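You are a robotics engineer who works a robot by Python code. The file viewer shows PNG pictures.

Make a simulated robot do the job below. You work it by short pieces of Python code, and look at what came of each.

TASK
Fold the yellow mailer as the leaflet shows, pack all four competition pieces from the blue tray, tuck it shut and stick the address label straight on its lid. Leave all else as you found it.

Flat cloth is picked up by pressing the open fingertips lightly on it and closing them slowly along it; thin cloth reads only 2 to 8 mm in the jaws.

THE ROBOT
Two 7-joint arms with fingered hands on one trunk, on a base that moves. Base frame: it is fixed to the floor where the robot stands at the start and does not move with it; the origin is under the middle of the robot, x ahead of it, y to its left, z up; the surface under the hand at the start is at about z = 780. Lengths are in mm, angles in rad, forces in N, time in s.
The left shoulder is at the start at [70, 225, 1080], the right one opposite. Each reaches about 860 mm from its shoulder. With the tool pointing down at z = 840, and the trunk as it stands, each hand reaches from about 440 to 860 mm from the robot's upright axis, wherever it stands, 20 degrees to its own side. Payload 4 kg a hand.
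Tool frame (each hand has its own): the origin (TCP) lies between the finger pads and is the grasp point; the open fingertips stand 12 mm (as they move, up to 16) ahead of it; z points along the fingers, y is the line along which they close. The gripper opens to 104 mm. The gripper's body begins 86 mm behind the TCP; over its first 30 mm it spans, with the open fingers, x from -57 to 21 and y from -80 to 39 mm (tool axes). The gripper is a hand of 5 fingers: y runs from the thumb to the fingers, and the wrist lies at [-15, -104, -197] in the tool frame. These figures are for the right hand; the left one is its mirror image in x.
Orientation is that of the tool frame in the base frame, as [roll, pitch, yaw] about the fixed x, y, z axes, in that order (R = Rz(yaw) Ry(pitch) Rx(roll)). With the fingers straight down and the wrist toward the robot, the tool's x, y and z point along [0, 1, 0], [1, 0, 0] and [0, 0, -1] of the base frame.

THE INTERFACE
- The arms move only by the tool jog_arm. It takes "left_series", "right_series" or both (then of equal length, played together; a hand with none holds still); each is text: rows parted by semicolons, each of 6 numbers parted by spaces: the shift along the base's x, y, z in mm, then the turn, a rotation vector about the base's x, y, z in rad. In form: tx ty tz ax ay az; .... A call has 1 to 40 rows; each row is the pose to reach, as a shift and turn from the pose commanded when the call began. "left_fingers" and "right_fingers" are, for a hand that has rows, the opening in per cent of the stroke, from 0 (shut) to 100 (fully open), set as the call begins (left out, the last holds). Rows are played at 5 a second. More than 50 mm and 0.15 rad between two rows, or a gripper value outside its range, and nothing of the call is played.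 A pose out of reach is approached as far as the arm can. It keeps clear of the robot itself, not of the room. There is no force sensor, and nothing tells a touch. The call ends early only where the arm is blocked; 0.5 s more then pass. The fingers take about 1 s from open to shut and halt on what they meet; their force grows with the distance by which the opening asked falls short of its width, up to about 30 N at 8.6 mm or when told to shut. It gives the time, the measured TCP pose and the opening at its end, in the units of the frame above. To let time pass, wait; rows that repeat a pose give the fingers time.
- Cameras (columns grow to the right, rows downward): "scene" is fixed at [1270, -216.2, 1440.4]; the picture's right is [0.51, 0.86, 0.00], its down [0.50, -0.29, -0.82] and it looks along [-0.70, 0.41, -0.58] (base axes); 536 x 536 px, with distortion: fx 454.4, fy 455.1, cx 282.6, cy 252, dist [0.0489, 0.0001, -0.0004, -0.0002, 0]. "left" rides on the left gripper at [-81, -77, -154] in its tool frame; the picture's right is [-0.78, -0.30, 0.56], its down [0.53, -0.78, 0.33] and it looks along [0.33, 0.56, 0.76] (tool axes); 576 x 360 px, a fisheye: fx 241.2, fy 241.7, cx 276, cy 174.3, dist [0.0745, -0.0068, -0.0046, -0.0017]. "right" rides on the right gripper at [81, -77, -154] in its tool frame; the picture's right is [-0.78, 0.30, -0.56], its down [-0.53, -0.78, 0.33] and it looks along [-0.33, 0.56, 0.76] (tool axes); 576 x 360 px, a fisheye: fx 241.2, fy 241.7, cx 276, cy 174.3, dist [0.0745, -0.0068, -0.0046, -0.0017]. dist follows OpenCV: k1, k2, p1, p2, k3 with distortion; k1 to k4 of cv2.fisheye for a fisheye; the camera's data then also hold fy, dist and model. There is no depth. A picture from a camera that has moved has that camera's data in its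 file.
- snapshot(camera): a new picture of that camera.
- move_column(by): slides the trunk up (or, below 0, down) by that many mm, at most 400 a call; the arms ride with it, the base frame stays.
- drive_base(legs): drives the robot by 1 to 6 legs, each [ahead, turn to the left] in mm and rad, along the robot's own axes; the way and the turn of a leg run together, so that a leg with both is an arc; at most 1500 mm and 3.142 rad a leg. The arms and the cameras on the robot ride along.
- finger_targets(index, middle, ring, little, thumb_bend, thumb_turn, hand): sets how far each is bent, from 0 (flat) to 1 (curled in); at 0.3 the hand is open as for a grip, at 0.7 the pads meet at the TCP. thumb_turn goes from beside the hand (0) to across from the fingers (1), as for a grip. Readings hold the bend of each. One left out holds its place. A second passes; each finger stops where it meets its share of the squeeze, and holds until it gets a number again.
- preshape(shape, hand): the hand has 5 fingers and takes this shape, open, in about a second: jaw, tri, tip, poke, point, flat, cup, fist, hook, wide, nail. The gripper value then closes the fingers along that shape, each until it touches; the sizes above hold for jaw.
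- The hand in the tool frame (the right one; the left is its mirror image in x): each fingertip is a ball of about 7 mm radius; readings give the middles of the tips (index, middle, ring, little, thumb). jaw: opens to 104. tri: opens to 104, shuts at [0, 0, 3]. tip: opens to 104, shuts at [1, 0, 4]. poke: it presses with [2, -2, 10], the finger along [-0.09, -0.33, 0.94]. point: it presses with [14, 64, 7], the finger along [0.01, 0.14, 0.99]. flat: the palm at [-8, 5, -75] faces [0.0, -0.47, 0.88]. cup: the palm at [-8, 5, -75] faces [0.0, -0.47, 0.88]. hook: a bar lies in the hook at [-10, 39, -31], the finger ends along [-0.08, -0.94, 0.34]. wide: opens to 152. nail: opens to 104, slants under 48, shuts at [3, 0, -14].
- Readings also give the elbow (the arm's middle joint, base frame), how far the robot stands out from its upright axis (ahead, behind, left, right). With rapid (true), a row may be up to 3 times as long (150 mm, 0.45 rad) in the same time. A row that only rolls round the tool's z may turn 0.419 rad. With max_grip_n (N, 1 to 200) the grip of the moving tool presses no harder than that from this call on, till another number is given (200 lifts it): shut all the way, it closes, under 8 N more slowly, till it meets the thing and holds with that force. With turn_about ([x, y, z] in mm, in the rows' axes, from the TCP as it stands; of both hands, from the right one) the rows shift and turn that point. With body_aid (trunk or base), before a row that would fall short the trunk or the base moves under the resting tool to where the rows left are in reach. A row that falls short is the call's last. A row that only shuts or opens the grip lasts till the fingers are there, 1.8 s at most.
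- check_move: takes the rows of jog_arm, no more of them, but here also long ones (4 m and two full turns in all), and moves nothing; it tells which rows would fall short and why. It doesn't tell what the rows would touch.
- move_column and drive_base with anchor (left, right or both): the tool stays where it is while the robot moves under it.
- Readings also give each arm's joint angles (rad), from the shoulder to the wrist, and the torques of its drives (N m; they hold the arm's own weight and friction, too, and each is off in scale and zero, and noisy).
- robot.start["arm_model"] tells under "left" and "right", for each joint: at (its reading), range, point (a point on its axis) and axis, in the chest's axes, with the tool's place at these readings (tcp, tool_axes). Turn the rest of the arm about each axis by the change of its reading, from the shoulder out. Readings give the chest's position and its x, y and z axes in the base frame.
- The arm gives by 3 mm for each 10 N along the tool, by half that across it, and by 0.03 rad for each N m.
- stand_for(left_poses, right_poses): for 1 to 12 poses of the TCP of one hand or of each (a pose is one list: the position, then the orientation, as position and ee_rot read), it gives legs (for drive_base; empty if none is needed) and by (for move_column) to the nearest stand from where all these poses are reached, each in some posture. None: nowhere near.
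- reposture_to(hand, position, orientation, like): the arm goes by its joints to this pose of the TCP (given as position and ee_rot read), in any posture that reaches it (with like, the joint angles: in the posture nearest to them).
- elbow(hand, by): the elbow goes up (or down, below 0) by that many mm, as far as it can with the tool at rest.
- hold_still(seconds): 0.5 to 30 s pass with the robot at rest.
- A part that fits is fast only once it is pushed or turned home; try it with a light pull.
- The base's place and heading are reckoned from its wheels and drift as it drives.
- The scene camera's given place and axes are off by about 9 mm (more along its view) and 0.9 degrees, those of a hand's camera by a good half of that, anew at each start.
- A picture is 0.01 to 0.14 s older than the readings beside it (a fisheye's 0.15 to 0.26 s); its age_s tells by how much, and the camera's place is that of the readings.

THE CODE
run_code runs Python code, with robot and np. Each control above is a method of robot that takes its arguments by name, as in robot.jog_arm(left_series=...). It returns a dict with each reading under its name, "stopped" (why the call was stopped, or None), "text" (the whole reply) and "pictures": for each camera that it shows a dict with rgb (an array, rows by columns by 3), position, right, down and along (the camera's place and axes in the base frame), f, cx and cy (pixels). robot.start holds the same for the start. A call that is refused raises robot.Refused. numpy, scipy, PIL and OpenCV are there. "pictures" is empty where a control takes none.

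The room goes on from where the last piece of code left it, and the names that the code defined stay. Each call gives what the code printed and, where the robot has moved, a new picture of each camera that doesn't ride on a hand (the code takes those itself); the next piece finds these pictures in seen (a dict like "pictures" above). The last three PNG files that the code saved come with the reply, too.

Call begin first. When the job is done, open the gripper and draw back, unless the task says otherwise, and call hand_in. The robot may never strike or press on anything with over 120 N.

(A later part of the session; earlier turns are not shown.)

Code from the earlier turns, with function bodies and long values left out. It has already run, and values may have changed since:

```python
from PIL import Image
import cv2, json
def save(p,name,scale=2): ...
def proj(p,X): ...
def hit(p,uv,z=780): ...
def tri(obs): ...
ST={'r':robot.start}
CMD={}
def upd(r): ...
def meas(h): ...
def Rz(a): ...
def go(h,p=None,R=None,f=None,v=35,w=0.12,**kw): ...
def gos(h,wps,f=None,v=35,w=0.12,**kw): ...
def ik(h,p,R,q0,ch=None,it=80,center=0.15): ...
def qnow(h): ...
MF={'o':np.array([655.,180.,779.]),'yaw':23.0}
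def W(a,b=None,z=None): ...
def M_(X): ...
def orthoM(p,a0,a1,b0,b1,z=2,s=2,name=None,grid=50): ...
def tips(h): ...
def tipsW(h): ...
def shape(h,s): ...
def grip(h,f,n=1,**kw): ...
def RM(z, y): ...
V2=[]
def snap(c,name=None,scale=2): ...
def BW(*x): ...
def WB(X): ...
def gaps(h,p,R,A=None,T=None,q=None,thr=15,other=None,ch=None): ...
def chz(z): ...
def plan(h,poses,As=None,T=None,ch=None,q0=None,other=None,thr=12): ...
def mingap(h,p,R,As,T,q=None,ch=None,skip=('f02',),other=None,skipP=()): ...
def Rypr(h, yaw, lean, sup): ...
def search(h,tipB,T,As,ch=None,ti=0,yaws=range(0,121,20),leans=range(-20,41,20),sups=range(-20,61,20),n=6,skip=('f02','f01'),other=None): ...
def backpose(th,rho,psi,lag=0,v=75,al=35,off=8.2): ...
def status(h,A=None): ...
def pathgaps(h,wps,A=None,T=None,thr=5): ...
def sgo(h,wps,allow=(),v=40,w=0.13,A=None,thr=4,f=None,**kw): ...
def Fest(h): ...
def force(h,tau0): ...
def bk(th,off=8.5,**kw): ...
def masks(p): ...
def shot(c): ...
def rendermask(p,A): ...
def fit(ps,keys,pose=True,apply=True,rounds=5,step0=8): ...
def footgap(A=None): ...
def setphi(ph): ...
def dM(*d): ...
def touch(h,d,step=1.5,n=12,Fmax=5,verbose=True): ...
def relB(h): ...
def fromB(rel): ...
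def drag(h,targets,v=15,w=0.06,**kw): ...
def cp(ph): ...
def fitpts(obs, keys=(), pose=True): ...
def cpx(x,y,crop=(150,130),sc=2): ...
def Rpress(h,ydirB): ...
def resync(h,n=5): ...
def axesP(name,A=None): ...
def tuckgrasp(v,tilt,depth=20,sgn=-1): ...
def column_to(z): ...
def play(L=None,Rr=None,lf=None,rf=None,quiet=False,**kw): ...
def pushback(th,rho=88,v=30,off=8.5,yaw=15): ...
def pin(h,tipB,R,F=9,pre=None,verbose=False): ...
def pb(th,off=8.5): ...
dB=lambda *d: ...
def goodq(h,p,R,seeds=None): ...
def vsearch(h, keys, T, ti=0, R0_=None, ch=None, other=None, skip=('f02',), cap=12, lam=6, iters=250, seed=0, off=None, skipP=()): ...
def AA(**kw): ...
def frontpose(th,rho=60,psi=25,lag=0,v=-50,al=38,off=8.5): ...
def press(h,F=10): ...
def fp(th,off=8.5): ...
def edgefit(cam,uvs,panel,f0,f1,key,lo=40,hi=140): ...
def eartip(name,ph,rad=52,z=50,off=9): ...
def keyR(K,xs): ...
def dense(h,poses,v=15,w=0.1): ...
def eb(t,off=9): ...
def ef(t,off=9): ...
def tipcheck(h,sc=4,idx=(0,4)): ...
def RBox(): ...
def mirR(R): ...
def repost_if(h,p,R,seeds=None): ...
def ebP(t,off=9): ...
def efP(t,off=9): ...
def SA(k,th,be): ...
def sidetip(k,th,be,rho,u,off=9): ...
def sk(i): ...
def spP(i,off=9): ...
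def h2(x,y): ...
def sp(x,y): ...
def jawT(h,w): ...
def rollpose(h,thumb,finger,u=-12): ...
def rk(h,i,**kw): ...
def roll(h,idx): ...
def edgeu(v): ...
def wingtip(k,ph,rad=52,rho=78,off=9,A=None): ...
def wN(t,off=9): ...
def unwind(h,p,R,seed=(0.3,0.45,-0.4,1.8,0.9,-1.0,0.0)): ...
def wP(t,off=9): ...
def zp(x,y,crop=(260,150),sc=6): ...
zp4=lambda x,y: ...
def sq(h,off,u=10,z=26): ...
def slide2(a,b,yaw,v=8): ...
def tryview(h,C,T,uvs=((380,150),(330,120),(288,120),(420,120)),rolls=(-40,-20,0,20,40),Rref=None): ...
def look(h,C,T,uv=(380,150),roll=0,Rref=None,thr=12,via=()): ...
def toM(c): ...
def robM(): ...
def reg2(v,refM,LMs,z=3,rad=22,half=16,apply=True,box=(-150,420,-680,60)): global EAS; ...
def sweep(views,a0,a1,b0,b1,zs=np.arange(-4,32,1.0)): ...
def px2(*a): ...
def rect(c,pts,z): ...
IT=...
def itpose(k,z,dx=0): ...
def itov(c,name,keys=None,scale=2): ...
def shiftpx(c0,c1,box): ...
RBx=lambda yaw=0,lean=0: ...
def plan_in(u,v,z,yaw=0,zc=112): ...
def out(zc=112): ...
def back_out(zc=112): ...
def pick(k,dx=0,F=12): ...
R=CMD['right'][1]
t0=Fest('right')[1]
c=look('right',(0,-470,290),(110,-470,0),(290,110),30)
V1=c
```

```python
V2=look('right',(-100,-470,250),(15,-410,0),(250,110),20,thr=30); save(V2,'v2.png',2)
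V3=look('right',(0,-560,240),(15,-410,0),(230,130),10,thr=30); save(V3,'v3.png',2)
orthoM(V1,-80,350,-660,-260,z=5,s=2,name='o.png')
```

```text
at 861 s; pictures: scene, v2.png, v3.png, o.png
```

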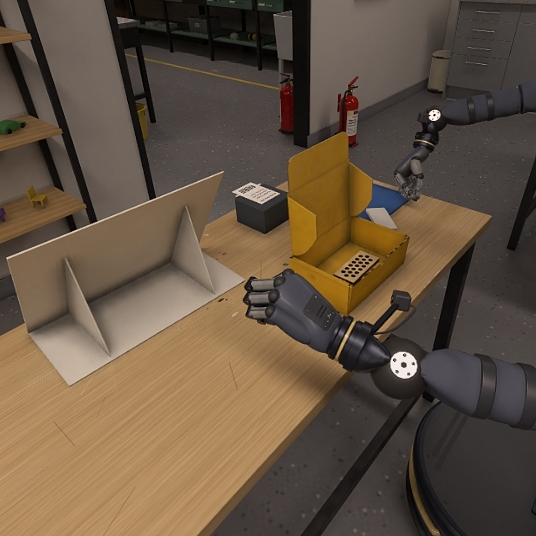

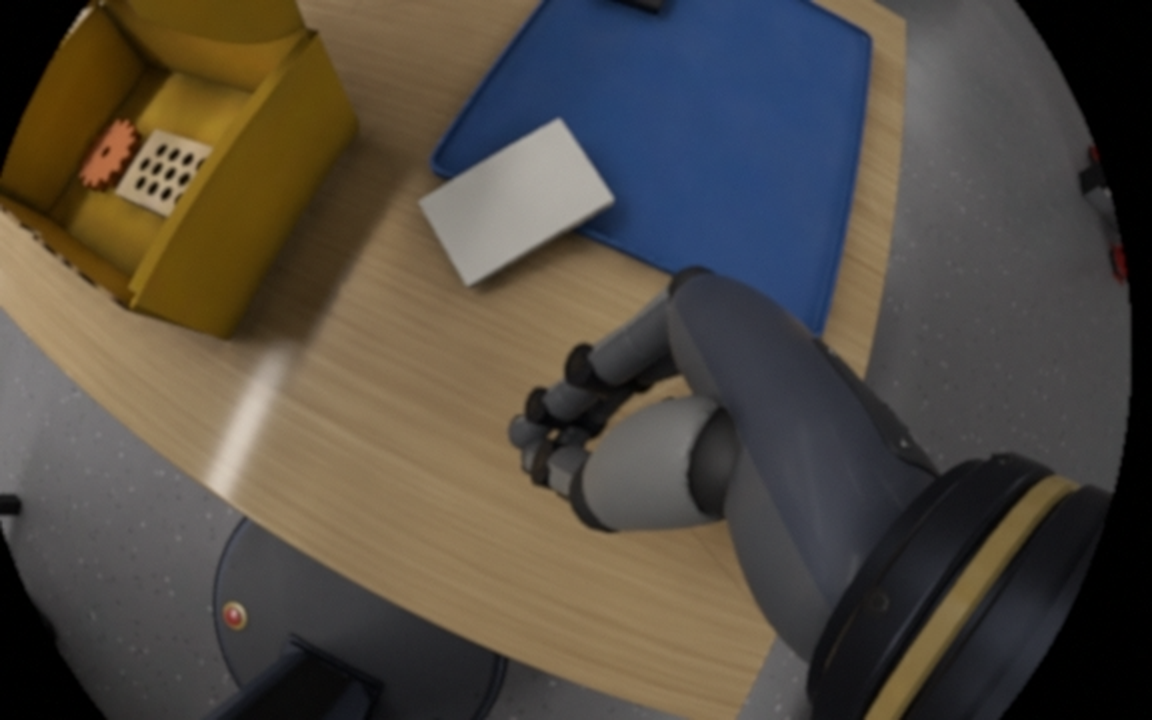

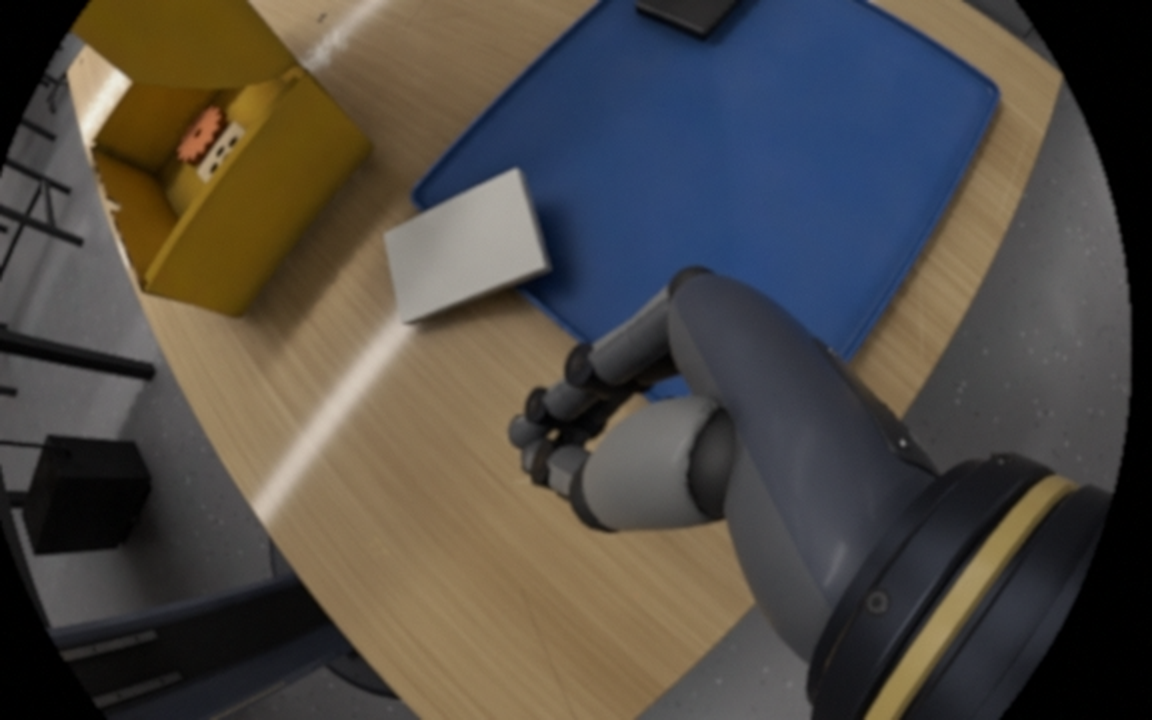

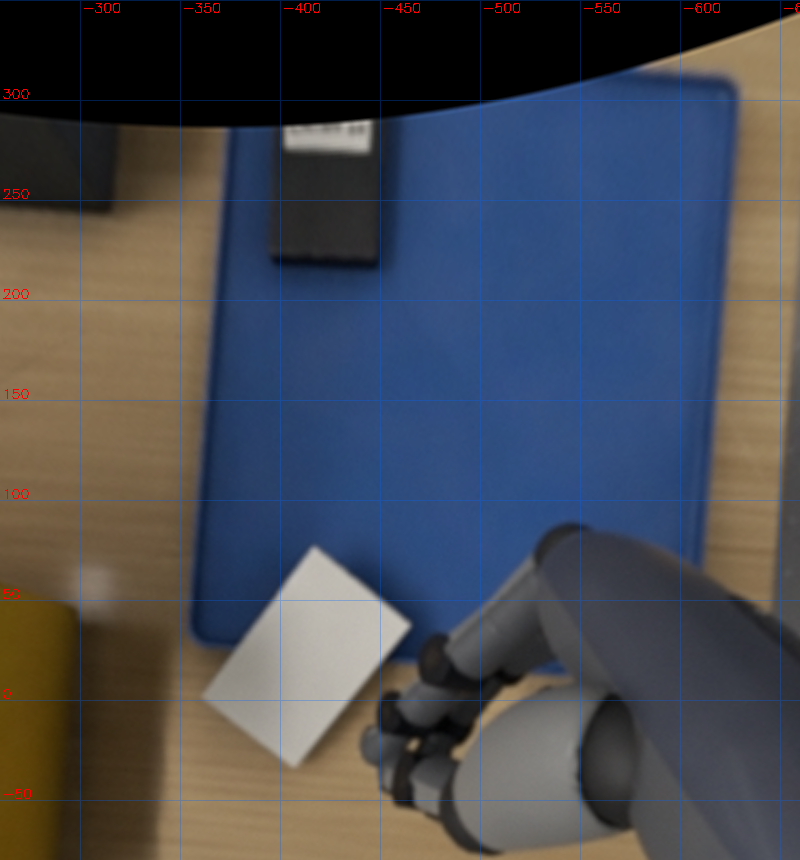

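```python
cor={'far':[(492,261),(560,118),(518,168)],'right':[(564,334),(615,199),(550,268)],'near':[(453,442),(469,286),(403,322)],'left':[(387,376),(418,202),(384,235)]}
C={}
for k,v in cor.items():
    X,e=tri([(c_,px2(*p)) for c_,p in zip((V1,V2,V3),v)]); C[k]=M_(X); print(k,C[k].round(1),e)
Cc=np.mean(list(C.values()),0); ex=(C['far']+C['right']-C['near']-C['left'])/2; ey=(C['far']+C['left']-C['near']-C['right'])/2
print(Cc,ex,np.linalg.norm(ex),ey,np.linalg.norm(ey),np.degrees(np.arctan2(ey[1],ey[0])))
Image.fromarray(np.hstack([np.array(Image.fromarray(x['rgb']).crop(b).resize((780,660),Image.LANCZOS)) for x,b in ((V2,(195,45,325,155)),(V3,(170,70,300,180)))])).save('z.png')
```

```text
far [  69.6 -422.8   32.4] [array([-0.3,  0.6]), array([ 0.1, -0.2]), array([ 0.5, -0.3])]
right [  35.3 -466.7   24.4] [array([-0.1, -0.4]), array([0.3, 0.4]), array([-0.4, -0.1])]
near [ -32.7 -409.2   10.7] [array([ 0.3, -0.3]), array([-0.3, -0.5]), array([-0.2,  0.7])]
left [   0.6 -365.9   16.9] [array([-0.1, -0. ]), array([0.3, 0.1]), array([-0.1, -0.1])]
[  18.19 -416.15   21.09] [ 68.53 -57.24  14.56] 90.46587832790357 [33.81 43.6   7.11] 55.62574036175169 52.21092237672539
at 861 s; pictures: z.png
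```

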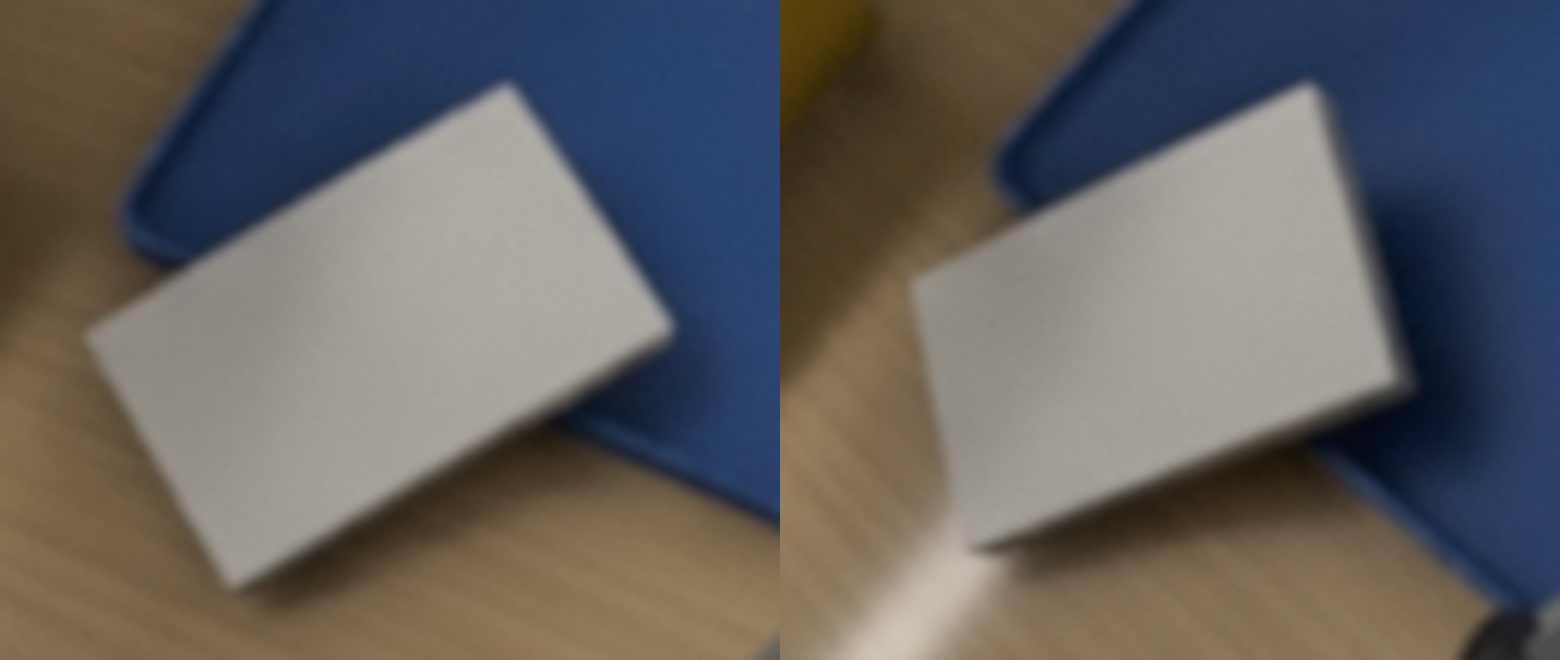

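```python
exn=ex/np.linalg.norm(ex); eyn=ey-exn*(ey@exn); eyn/=np.linalg.norm(eyn); nn=np.cross(exn,eyn); nn*=np.sign(nn[2]); print(nn)
Rb=RM(-nn,eyn); print(Rz(MF['yaw']).T@Rb)
pb=lambda d: W(*(Cc+nn*d))
sgo('right',[(pb(70),Rb),(pb(22),Rb)],thr=5,v=25,f=70)
robot.hold_still(seconds=0.5)
c=snap('right')
im=np.ascontiguousarray(np.array(Image.fromarray(c['rgb']).resize((1152,720),Image.LANCZOS)))
Q=W(np.array([C[k] for k in ('far','right','near','left')]))
for i in range(4):
    uv=proj(c,np.linspace(Q[i],Q[(i+1)%4],6)); cv2.polylines(im,[((uv+0.5)*16-4).astype(np.int32)],False,(0,255,0),1,cv2.LINE_AA,3)
Image.fromarray(im).save('c.png'); status('right')
```

```text
[-0.21  0.    0.98]
[[-0.76  0.62  0.21]
 [ 0.63  0.77 -0.  ]
 [-0.16  0.13 -0.98]]
right t 863.8 pos [455.8 596.3 821.8] err [ 0.96 -2.42 -0.12] rot err [0.006, -0.001, 0.006] w 74.8 elb [617.2, 999.4, 1070.5]
right tipB [  64.1 -204.3   41.4] thumbB [  20.7 -280.3   33.8] q [ 0.85  0.78 -1.37  1.83  0.68 -0.65  0.22] elb [-263. -749.  291.] {}
at 864 s; pictures: scene, c.png
```

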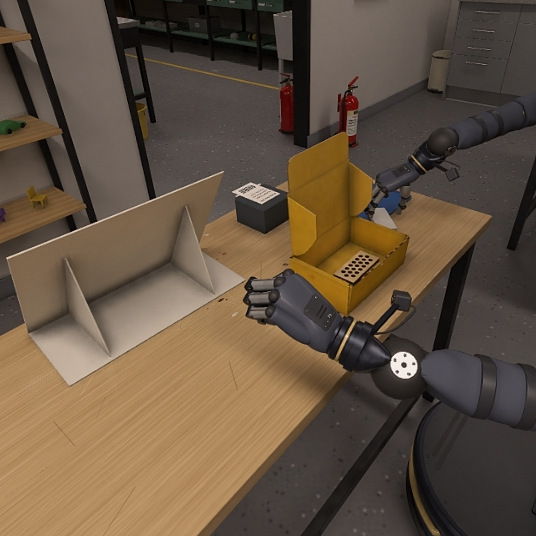

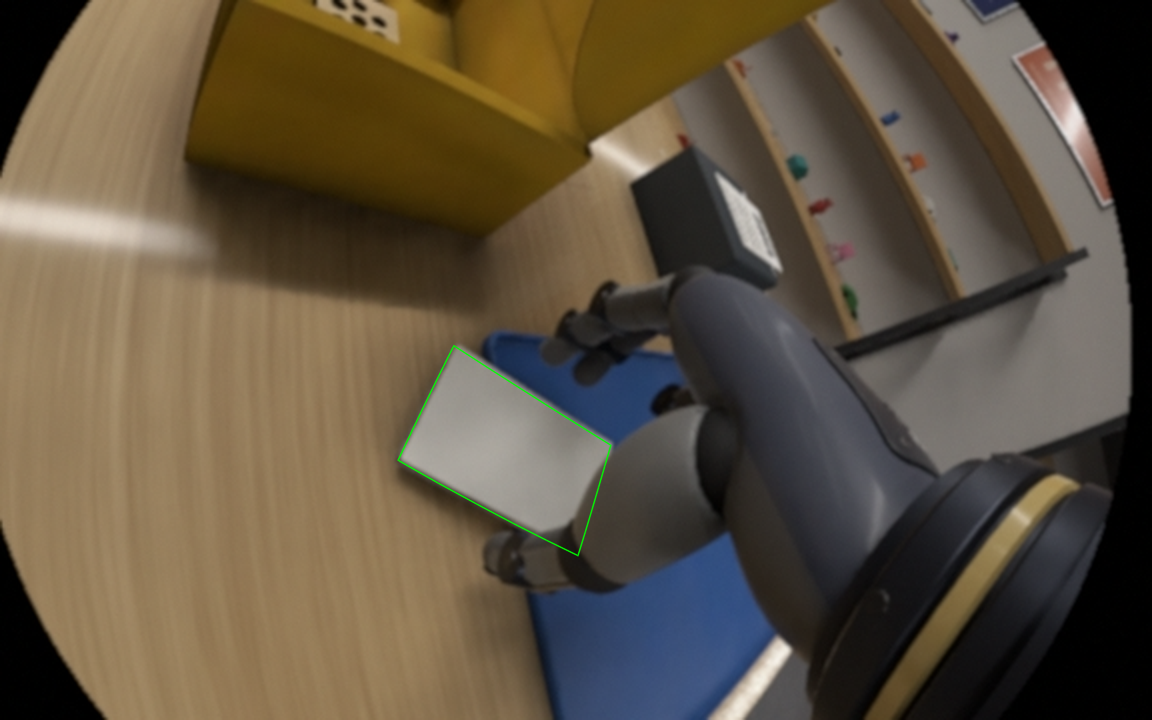

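```python
grip('right',66,2)
go('right',pb(4),Rb,v=5,quiet=True); t0=Fest('right')[1]
for d in (1,-1,-2.5):
    go('right',pb(d),v=2,quiet=True); F=force('right',t0); print(d,F.round(1),M_(tipsW('right'))[[0,1,4]].round(1).tolist())
    if F[2]>3: break
r=grip('right',0,1,max_grip_n=14); r=grip('right',0,3); print(r['right_width'],np.round(tips('right'),1)[[0,1,4]].tolist())
c0=snap('right')
r=go('right',CMD['right'][0]+[0,0,14],v=4); print(r['right_width'])
p,R=CMD['right']
r=play(Rr=[(p+[0,0,12],R),(p,R),(p+[0,0,12],R),(p,R),(p+dM(12,0,0),R),(p,R),(p+dM(0,12,0),R),(p,R),(p,R)]); print(r['right_width'])
r=upd(robot.hold_still(seconds=3)); print(r['right_width'])
c1=snap('right')
Image.fromarray(np.hstack([np.array(Image.fromarray(x['rgb']).crop((170,140,340,300)).resize((680,640),Image.LANCZOS)) for x in (c0,c1)])).save('z.png')
```

```text
1 [-1.5 -0.7  1.9] [[36.0, -378.3, 21.1], [50.0, -390.3, 24.8], [-8.2, -449.3, 12.6]]
-1 [-0.7 -0.3  0.6] [[38.2, -377.6, 19.1], [52.2, -389.6, 22.8], [-5.9, -448.7, 10.6]]
-2.5 [-0.5 -0.9  0.8] [[35.8, -378.1, 18.9], [49.9, -390.1, 22.6], [-8.3, -449.2, 10.4]]
48.1 [[7.9, 30.0, 3.4], [-8.6, 29.4, 4.8], [-0.3, -34.6, 2.4]]
right t 872.1 pos [450.  596.6 811.5] err [-0.   -0.6  -0.45] rot err [0.006, -0.001, 0.005] w 48.0 elb [614.3, 994.3, 1069.7]
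48.0
right t 874.3 pos [449.4 597.9 810.9] err [-0.6   0.7  -1.05] rot err [-0.001, 0.003, 0.002] w 48.0 elb [617.0, 996.9, 1064.5]
48.0
48.0
at 877 s; pictures: scene, z.png
```

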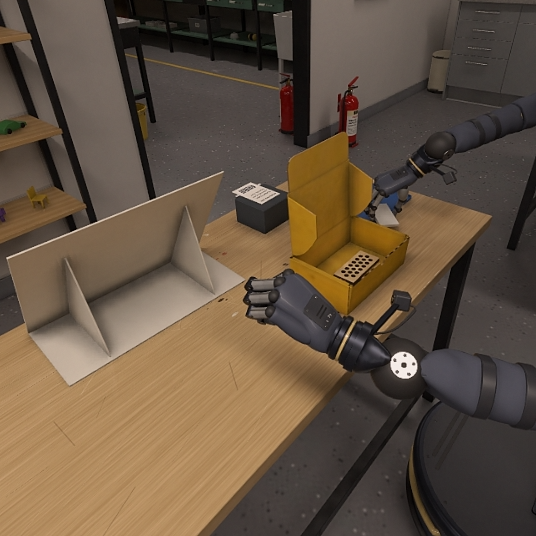

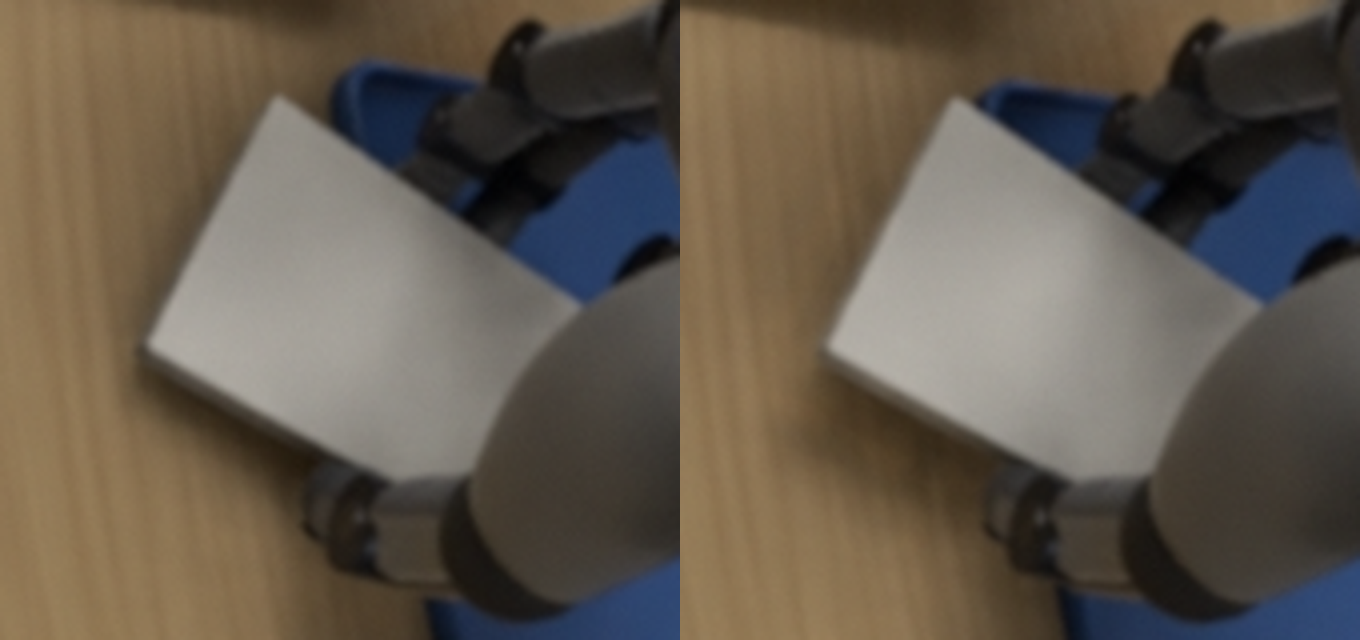

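```python
def carry(wps,v=14,w=0.08,thr=4):
    w0=ST['r']['right_width']
    for wp in wps:
        r=sgo('right',[wp],thr=thr,v=v,w=w,quiet=True)
        if abs(ST['r']['right_width']-w0)>0.8: print('WIDTH CHANGED',w0,ST['r']['right_width'],M_(CMD['right'][0])); raise RuntimeError
    print('carried',ST['r']['right_width'])
carry([(W(15,-420,42),CMD['right'][1]),(W(-50,-440,40),RBx())])
c=snap('right'); print(shiftpx(c1,c,(215,170,260,235)))
carry([(BW(-60,-215,112),RBx())]+plan_in(-5,-25,48)[1:]+[(BW(-5,-32,36),RBx())])
robot.hold_still(seconds=0.5)
c=snap('right'); save(c,'c.png',2); status('right')
```

```text
carried 48.0
(array([-1. , -1.5]), 0.92)
carried 48.1
right tipB [ 24.8 -23.2  31.4] thumbB [-40.4 -31.6  33.1] q [ 0.88  0.   -1.53  1.54  0.24 -1.55  1.52] elb [-181. -516.  242.] {}
at 890 s; pictures: scene, c.png
```

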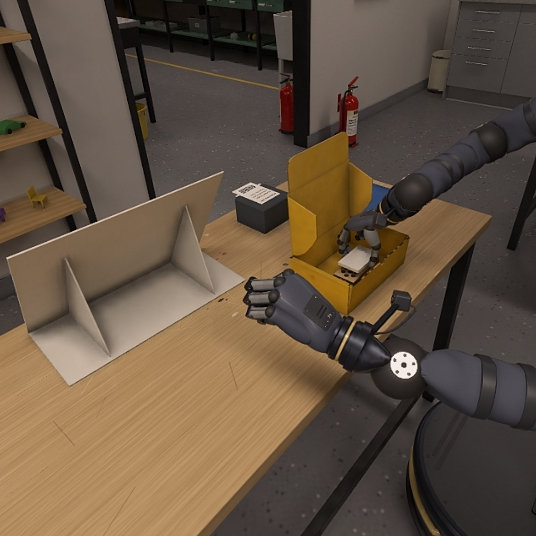

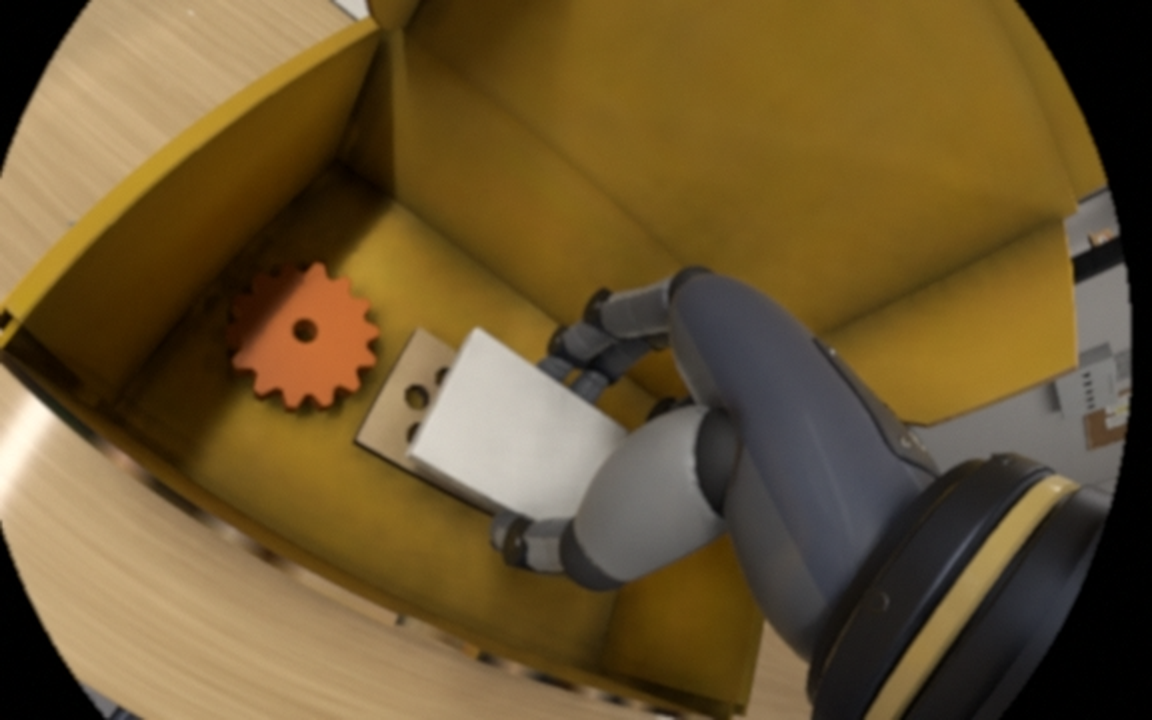

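```python
def lower(u,v,zs,R=None,Fm=3.0):
    go('right',BW(u,v,zs[0]),R,v=3,quiet=True); t0=Fest('right')[1]
    for z in zs[1:]:
        go('right',BW(u,v,z),v=2,quiet=True); F=force('right',t0); print(z,F.round(1),M_(meas('right')[0]).round(1))
        if F[2]>Fm: break
lower(-5,-32,[27,25,23.5,22,20.5,19,17.5])
grip('right',64,4)
sgo('right',[(BW(-5,-32,48),RBx()),(BW(-11,-25,100),RBx()),(BW(-55,-20,112),RBx())],thr=-3,v=15)
robot.hold_still(seconds=0.5)
c=snap('right'); save(c,'c.png',2)
for zc in (1230,1150,1100,1050):
  for yaw,sup in ((86,0),(86,10),(86,-10),(-94,0),(70,0),(60,0)):
    R=Rypr('right',yaw,0,sup); p=W(*IT['case']['c'],15); best=None
    for q0 in (qnow('right'),np.array([0.9,0.3,-0.5,0.8,1.5,-1.0,-0.5]),np.array([0.9,0.3,-1.3,0.8,0.5,-0.8,0.0])):
        q,e,pts,m=ik('right',p,R,q0,chz(zc))
        if best is None or (e,-m)<best[:2]: best=(round(e,1),-round(m,2),q.round(2))
    print(zc,yaw,sup,best)
```

```text
25 [-0.7 -1.1  1.1] [ -25.9 -199.5   25.1]
23.5 [ 0.2 -0.2 -0.1] [ -25.  -198.9   24.4]
22 [0.3 1.  0.3] [ -26.6 -199.5   23.5]
20.5 [ 0.5 -0.5  3.3] [ -26.5 -199.3   20.8]
right t 897.6 pos [611.5 405.7 890.4] err [ 1.34  1.04 -0.9 ] rot err [0.0, 0.003, 0.003] w 67.0 elb [593.5, 733.4, 1048.3]
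1230 86 0 (np.float64(107.9), np.float64(-0.02), array([ 1.19, -0.03, -1.29,  0.05,  1.98, -1.16, -1.74]))
1230 86 10 (np.float64(139.1), np.float64(-0.02), array([ 1.21, -0.03, -1.29,  0.05,  1.97, -1.27, -1.63]))
1230 86 -10 (np.float64(77.1), np.float64(-0.02), array([ 1.17, -0.05, -1.  ,  0.05,  1.68, -1.05, -1.85]))
1230 -94 0 (np.float64(114.1), np.float64(-0.03), array([ 1.18, -0.31, -0.49,  0.06, -0.26, -1.42,  2.06]))
1230 70 0 (np.float64(86.2), np.float64(-0.35), array([ 1.13,  0.12, -1.29,  0.39,  1.87, -0.9 , -1.33]))
1230 60 0 (np.float64(71.2), np.float64(-0.32), array([ 1.08,  0.06, -0.92,  0.35,  1.43, -0.92, -1.16]))
1150 86 0 (np.float64(82.8), np.float64(-0.02), array([ 1.31, -0.04, -1.01,  0.05,  1.64, -1.27, -1.66]))
1150 86 10 (np.float64(119.1), np.float64(-0.33), array([ 1.24,  0.09, -1.01,  0.36,  1.6 , -1.36, -1.4 ]))
1150 86 -10 (np.float64(50.2), np.float64(-0.03), array([ 1.3 , -0.03, -1.02,  0.07,  1.69, -1.15, -1.76]))
1150 -94 0 (np.float64(95.6), np.float64(-0.02), array([ 1.31, -0.31, -1.11,  0.05,  0.36, -1.52,  2.01]))
1150 70 0 (np.float64(59.7), np.float64(-0.32), array([ 1.23,  0.09, -1.03,  0.36,  1.59, -1.1 , -1.26]))
1150 60 0 (np.float64(42.9), np.float64(-0.32), array([ 1.22,  0.08, -1.04,  0.35,  1.56, -1.02, -1.09]))
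1100 86 0 (np.float64(72.6), np.float64(-0.02), array([ 1.39, -0.03, -1.01,  0.05,  1.65, -1.34, -1.61]))
1100 86 10 (np.float64(108.3), np.float64(-0.38), array([ 1.31,  0.13, -1.05,  0.41,  1.65, -1.3 , -1.34]))
1100 86 -10 (np.float64(38.8), np.float64(-0.06), array([ 1.37, -0.02, -1.05,  0.09,  1.7 , -1.21, -1.7 ]))
1100 -94 0 (np.float64(86.5), np.float64(-0.02), array([ 1.39, -0.31, -1.09,  0.05,  0.38, -1.58,  1.97]))
1100 70 0 (np.float64(48.6), np.float64(-0.32), array([ 1.34,  0.11, -1.24,  0.35,  1.82, -1.13, -1.22]))
1100 60 0 (np.float64(27.8), np.float64(-0.02), array([ 1.38, -0.04, -1.18,  0.05,  1.78, -1.1 , -1.22]))
1050 86 0 (np.float64(66.1), np.float64(-0.02), array([ 1.46, -0.03, -1.02,  0.05,  1.65, -1.4 , -1.56]))
1050 86 10 (np.float64(99.4), np.float64(-0.02), array([ 1.46, -0.02, -1.  ,  0.05,  1.63, -1.5 , -1.47]))
1050 86 -10 (np.float64(32.9), np.float64(-0.02), array([ 1.46, -0.03, -1.22,  0.05,  1.87, -1.29, -1.67]))
1050 -94 0 (np.float64(79.9), np.float64(-0.02), array([ 1.46, -0.32, -0.86,  0.05,  0.17, -1.65,  1.93]))
1050 70 0 (np.float64(38.1), np.float64(-0.02), array([ 1.46, -0.03, -1.  ,  0.05,  1.61, -1.26, -1.33]))
1050 60 0 (np.float64(20.7), np.float64(-0.02), array([ 1.46, -0.03, -1.16,  0.06,  1.74, -1.17, -1.17]))
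at 898 s; pictures: scene, c.png
```

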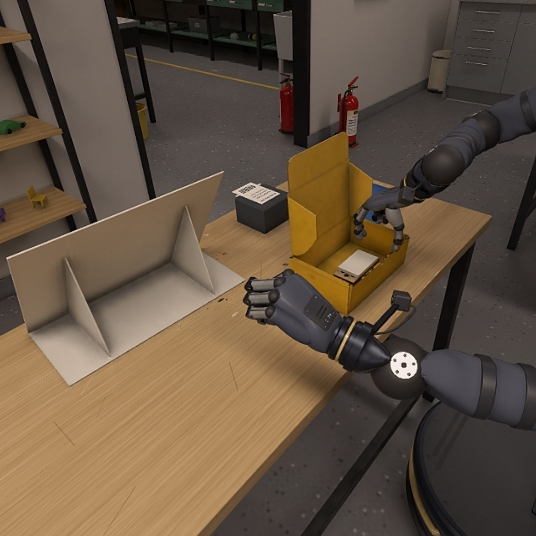

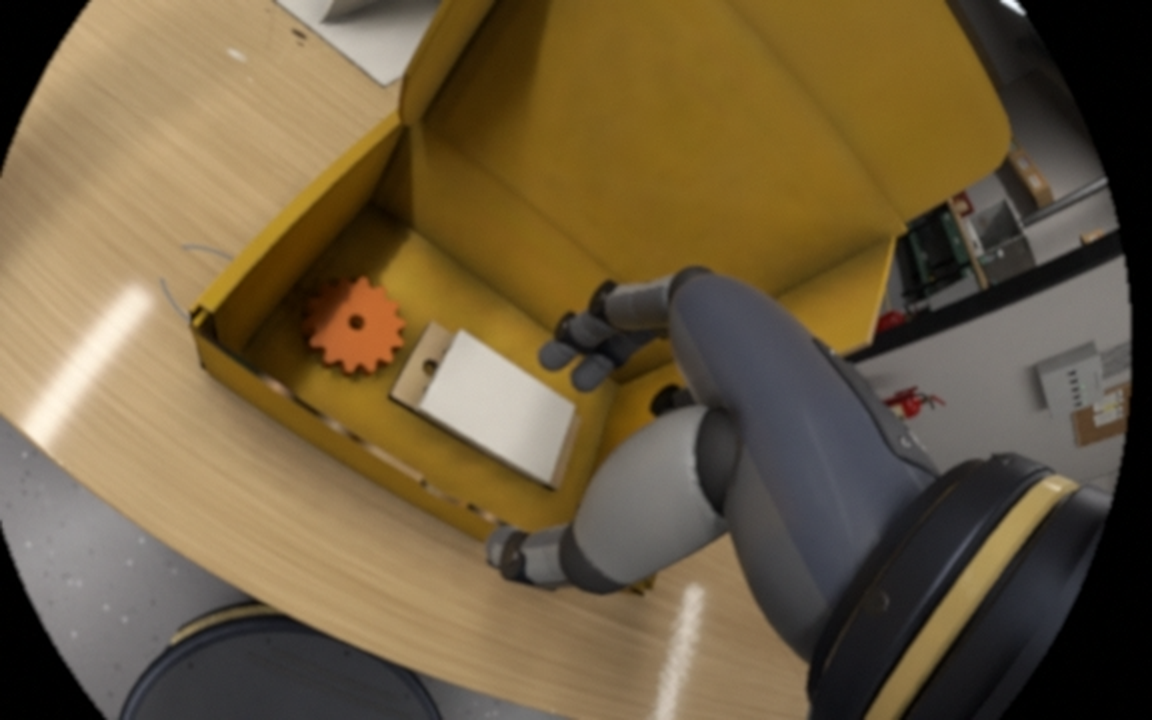

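```python
sgo('right',back_out()+[(W(100,-480,90),Rypr('right',30,0,0))],thr=5,v=30)
shape('right','tip'); r=grip('right',62,3); Tp_=tips('right').copy(); print(r['right_width'],Tp_.round(1).tolist())
mid=(Tp_[0]+Tp_[4])/2; print(mid)
for zc in (1230,1150):
  for sup in (-25,-32,-40):
    R=Rypr('right',86,0,sup); p=W(*IT['case']['c'],11.5)-R@mid
    q,e,pts,m=ik('right',p,R,qnow('right'),chz(zc)); print(zc,sup,round(e,1),round(m,2),q.round(2),gaps('right',p,R,None,Tp_,None,25))
```

```text
right t 902.0 pos [353.4 633.5 868.8] err [ 0.23  0.13 -0.5 ] rot err [0.005, -0.003, 0.004] w 67.0 elb [569.8, 978.5, 1135.3]
66.5 [[0.0, 40.0, 5.0], [-8.5, -4.3, -46.9], [-25.3, -7.4, -55.5], [-37.0, -9.2, -61.6], [0.0, -40.3, 3.0]]
[ 0.   -0.15  4.  ]
1230 -25 32.3 0.02 [ 1.15 -0.04 -1.03  0.05  1.83 -0.87 -2.08] {'table': ('f02', 3.3)}
1230 -32 11.0 0.18 [ 1.09  0.03 -0.91  0.21  1.7  -0.76 -2.1 ] {'table': ('f02', 3.4)}
1230 -40 0.0 0.38 [ 1.01  0.11 -0.96  0.41  1.74 -0.64 -2.13] {'table': ('f02', 3.4)}
1150 -25 0.0 0.13 [ 1.26  0.02 -1.03  0.16  1.73 -0.97 -1.89] {'table': ('f02', 3.3)}
1150 -32 0.0 0.58 [ 1.15  0.22 -1.14  0.61  1.7  -0.8  -1.71] {'table': ('f02', 3.4)}
1150 -40 0.0 0.71 [ 1.11  0.31 -1.21  0.81  1.68 -0.61 -1.68] {'table': ('f02', 3.4)}
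at 905 s; pictures: scene
```

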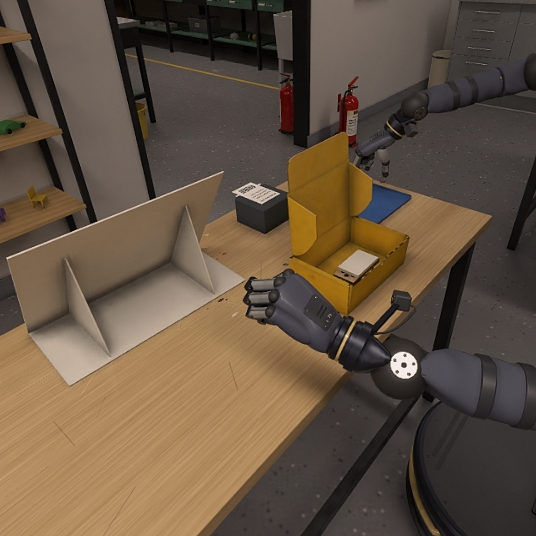

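```python
go('right',CMD['right'][0]+[0,0,70],v=25,quiet=True)
column_to(1150)
Rc=Rypr('right',86,0,-34); cc=np.array([252,-424.7])
pc=lambda z: W(*cc,z)-Rc@mid
sgo('right',[(W(170,-450,70),Rypr('right',70,0,-25)),(pc(45),Rc),(pc(28),Rc)],thr=5,v=20)
robot.hold_still(seconds=0.5)
c=snap('right'); itov(c,'c.png',['case']); print(M_(tipsW('right')).round(1)); status('left'); status('right')
```

```text
column [975.1, 632.2, 1152.8] None [array([ 2.5, -0.2, -0.2]), array([ 0.6,  0.3, -0.5])]
right t 910.8 pos [227.  535.8 810.3] err [-0.33  0.86 -0.32] rot err [0.002, 0.0, -0.004] w 66.9 elb [542.1, 843.3, 1036.5]
[[ 255.6 -385.6   26.8]
 [ 230.4 -428.1   74.7]
 [ 239.3 -431.8   91.2]
 [ 245.4 -434.1  102.8]
 [ 248.5 -465.6   28.6]]
left tipB [-70.4 393.1 156.2] thumbB [-111.6  383.6  172.2] q [-0.68  0.41  0.78  1.97 -0.25  0.29  1.17] elb [-573.   85.  135.] {}
right tipB [ 286.1 -203.9   26.8] thumbB [ 283.3 -284.2   28.6] q [ 1.18  0.32 -1.3   0.8   1.75 -0.7  -1.59] elb [-144. -623.  257.] {}
at 911 s; pictures: scene, c.png
```

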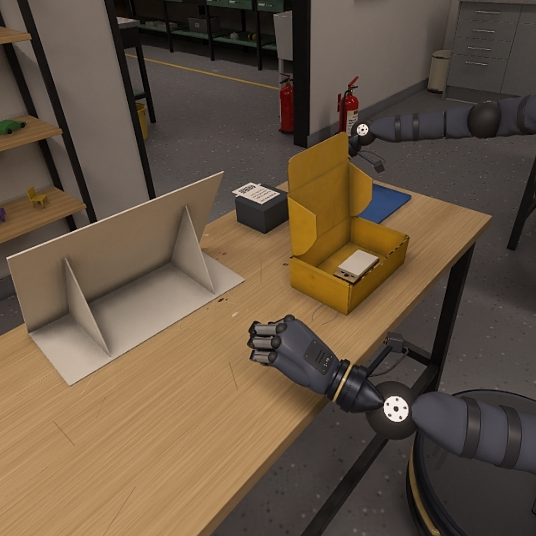

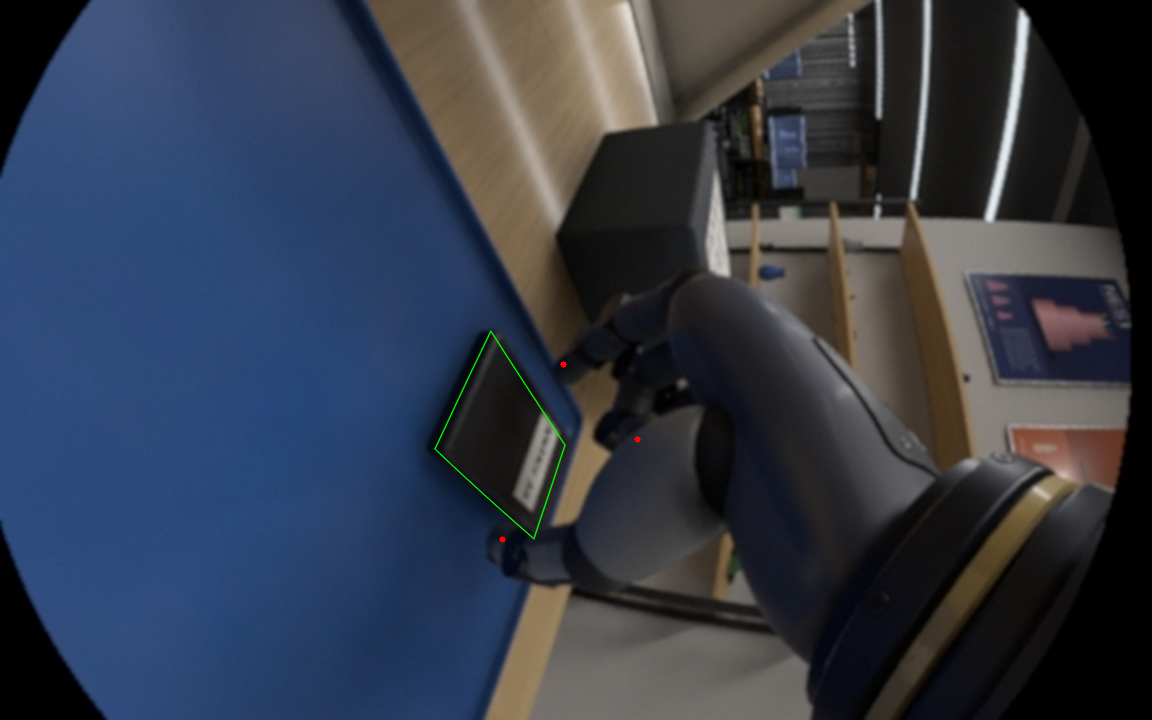

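```python
grip('right',59,2)
go('right',pc(17),v=4,quiet=True); t0=Fest('right')[1]
for z in (14.5,13,12):
    go('right',pc(z),v=2,quiet=True); F=force('right',t0); print(z,F.round(1),M_(tipsW('right'))[[0,4]].round(1).tolist())
    if F[2]>3: break
r=grip('right',0,1,max_grip_n=10); r=grip('right',0,3); print(r['right_width'],np.round(tips('right'),1)[[0,4]].tolist())
Rc2=Rypr('right',40,0,-34)
r=gos('right',[(pc(z+2),Rc),(W(210,-440,z+2)-Rc@mid,Rc)],v=6); print(r['right_width'])
c=snap('right'); save(c,'c1.png',1)
r=gos('right',[(W(130,-480,z+2)-Rc2@mid,Rc2),(W(130,-480,z+0.5)-Rc2@mid,Rc2)],v=8,w=0.06); print(r['right_width'])
grip('right',66,4)
go('right',CMD['right'][0]+[0,0,45],v=12)
shape('right','tri'); grip('right',66,2)
sgo('right',[(W(120,-485,65),Rypr('right',40,0,0))],thr=5,v=20)
robot.hold_still(seconds=0.5)
c=snap('right'); save(c,'c.png',2)
```

```text
14.5 [-2.3 -0.3  1.5] [[254.1, -388.5, 14.2], [247.6, -463.3, 15.3]]
13 [-1.4  0.1  1.3] [[255.0, -388.5, 12.7], [248.5, -463.3, 13.8]]
12 [-1.4 -0.   2. ] [[255.2, -388.3, 12.5], [248.6, -463.1, 13.5]]
47.8 [[0.5, 31.6, 4.2], [0.0, -32.2, 3.2]]
right t 918.8 pos [262.9 562.1 797.4] err [ 0.19 -0.16  0.78] rot err [0.001, 0.002, 0.002] w 47.8 elb [552.1, 901.8, 1029.8]
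47.8
right t 922.1 pos [327.2 624.4 796.7] err [0.8  1.46 1.58] rot err [0.0, 0.003, 0.002] w 47.5 elb [579.2, 945.5, 1003.0]
47.5
right t 925.5 pos [328.  624.2 840.5] err [1.6  1.26 0.38] rot err [0.001, 0.004, 0.004] w 71.1 elb [569.0, 952.1, 1025.5]
right t 929.3 pos [334.  633.1 845.7] err [1.4  1.04 1.4 ] rot err [0.003, 0.003, -0.003] w 69.2 elb [572.7, 969.5, 1039.8]
at 930 s; pictures: scene, c1.png, c.png
```

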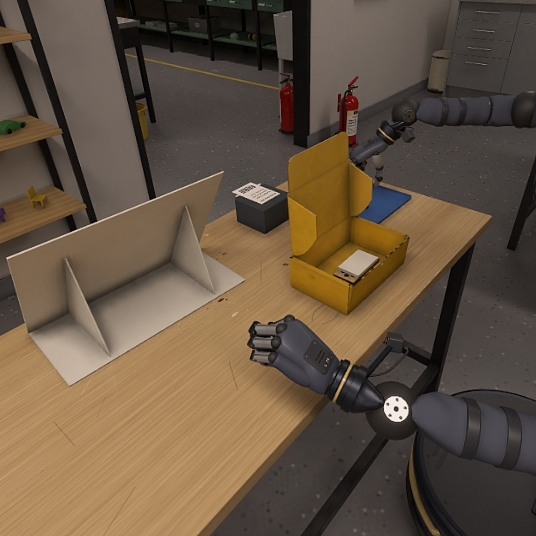

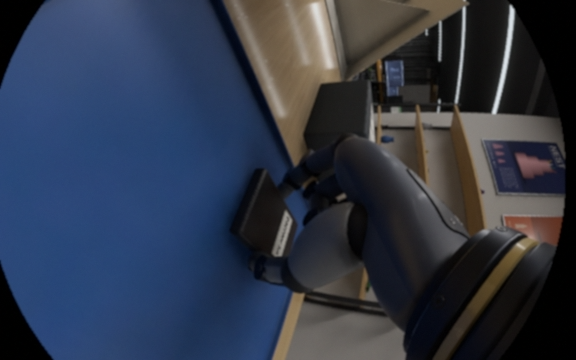

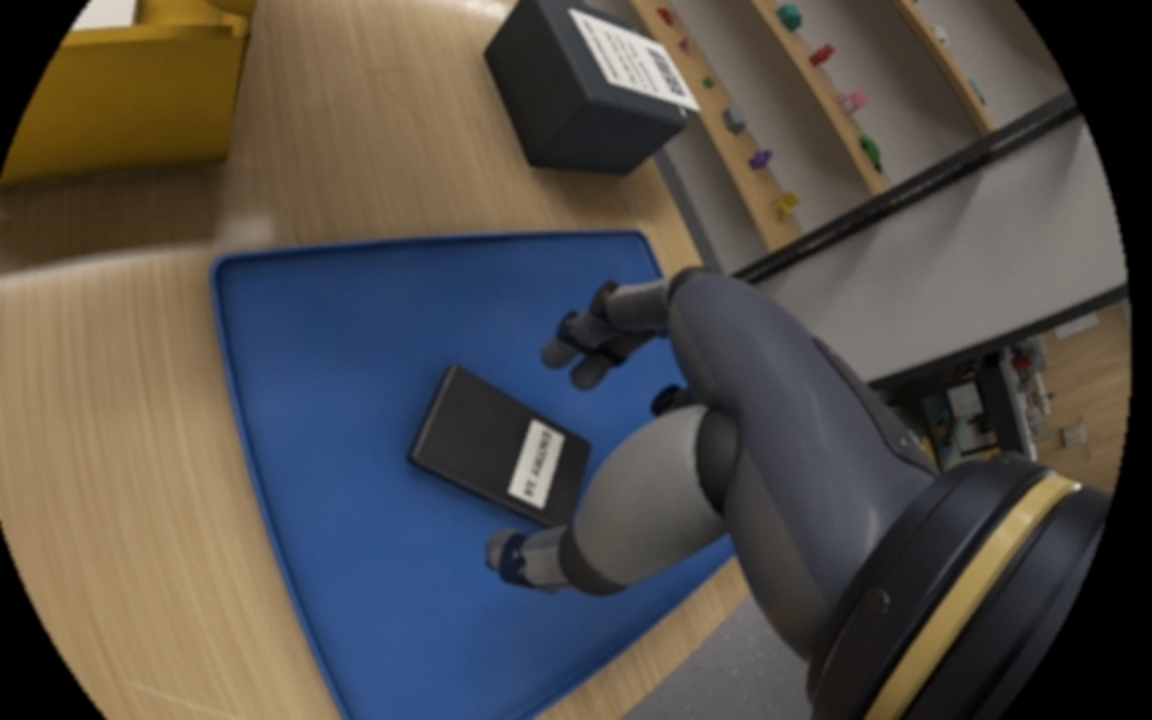

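```python
X=M_(hit(c,np.array([(453,364),(592,443),(411,456)])/2-0.25,779.3+14))[:,:2]
e1=X[1]-X[0]; e2=X[0]-X[2]; print(X,np.linalg.norm(e1),np.linalg.norm(e2),np.degrees(np.arctan2(e1[1],e1[0]))+90,np.degrees(np.arctan2(e2[1],e2[0])))
IT['case']['c']=tuple((X[1]+X[2])/2); IT['case']['yaw']=float(np.degrees(np.arctan2(e1[1],e1[0]))+90); IT['case']['top']=14; print(IT['case'])
p,R=itpose('case',30); go('right',p,R,v=12); robot.hold_still(seconds=0.5)
c=snap('right'); itov(c,'c.png',['case'])
```

```text
[[ 124.93 -436.32]
 [ 186.5  -503.05]
 [  86.95 -470.01]] 90.79086493273698 50.77130885305522 42.697592432084846 41.579240698866855
{'c': (np.float64(136.72820581291774), np.float64(-486.52950029168824)), 'yaw': 42.697592432084846, 'L': 90.3, 'Wd': 51.4, 'top': 14}
right t 931.0 pos [316.5 630.2 806.9] err [ 0.3   1.75 -2.4 ] rot err [0.004, 0.001, -0.001] w 69.2 elb [567.8, 951.6, 1026.7]
at 932 s; pictures: scene, c.png
```

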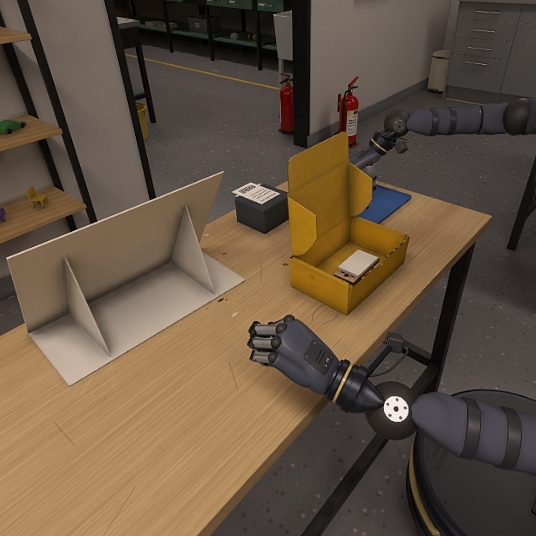

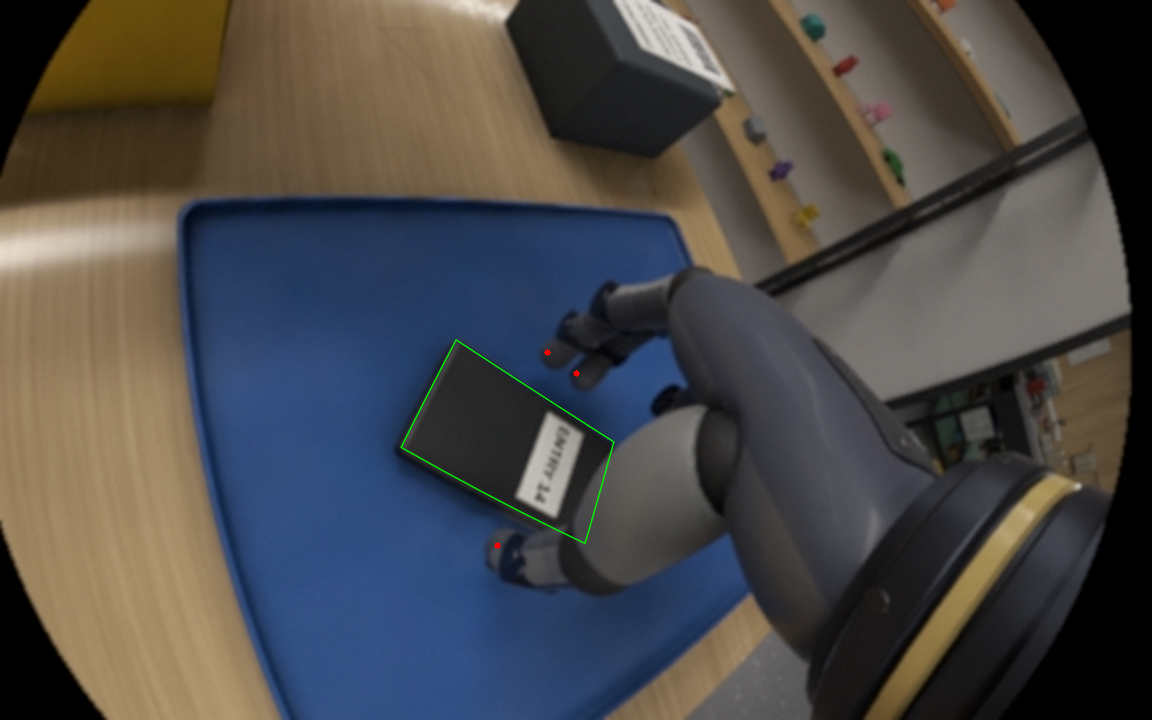

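```python
grip('right',62,2)
p,R=itpose('case',20); go('right',p,R,v=4,quiet=True); t0=Fest('right')[1]
for z in (17.5,16,15,14.2):
    go('right',itpose('case',z)[0],v=2,quiet=True); F=force('right',t0); print(z,F.round(1),M_(tipsW('right'))[[0,1,4],2].round(1))
    if F[2]>3: break
r=grip('right',0,1,max_grip_n=12); r=grip('right',0,3); print(r['right_width'],np.round(tips('right'),1)[[0,1,4]].tolist())
c0=snap('right')
r=go('right',CMD['right'][0]+[0,0,10],v=3); print(r['right_width'])
p,R=CMD['right']
r=play(Rr=[(p+[0,0,10],R),(p,R),(p+[0,0,10],R),(p,R),(p+dM(12,0,0),R),(p,R),(p+dM(0,12,0),R),(p,R),(p,R)]); print(r['right_width'])
r=go('right',None,RBx(),w=0.08); print(r['right_width'])
r=upd(robot.hold_still(seconds=4)); print(r['right_width'],np.round(tips('right'),1)[[0,1,4]].tolist())
c1=snap('right')
Image.fromarray(np.hstack([np.array(Image.fromarray(np.clip(x['rgb']*1.5,0,255).astype(np.uint8)).crop((170,140,340,300)).resize((680,640),Image.LANCZOS)) for x in (c0,c1)])).save('z.png')
```

```text
17.5 [-1.4 -0.9  0.7] [14.2 13.9 14.7]
16 [1.9 0.2 0.9] [12.5 11.6 12.9]
15 [2.4 0.7 0.5] [12.5 11.6 12.7]
14.2 [1.3 0.2 2. ] [11.6 12.3 12.4]
48.1 [[9.2, 29.5, 3.8], [-9.1, 29.3, 3.3], [0.2, -33.9, 2.7]]
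right t 939.1 pos [317.1 628.4 802.7] err [ 0.9  -0.05 -0.8 ] rot err [0.003, 0.003, -0.004] w 47.4 elb [567.8, 948.3, 1022.6]
47.4
right t 941.3 pos [315.6 626.6 802.8] err [-0.6  -1.85 -0.7 ] rot err [0.003, 0.003, -0.004] w 47.4 elb [569.5, 950.7, 1024.5]
47.4
right t 943.5 pos [316.3 628.4 801.6] err [ 0.1  -0.05 -1.9 ] rot err [-0.002, 0.001, 0.004] w 47.4 elb [575.1, 934.8, 1007.2]
47.4
46.9 [[8.1, 29.4, 4.4], [-8.7, 29.5, 4.3], [0.2, -33.9, 2.7]]
at 948 s; pictures: scene, z.png
```

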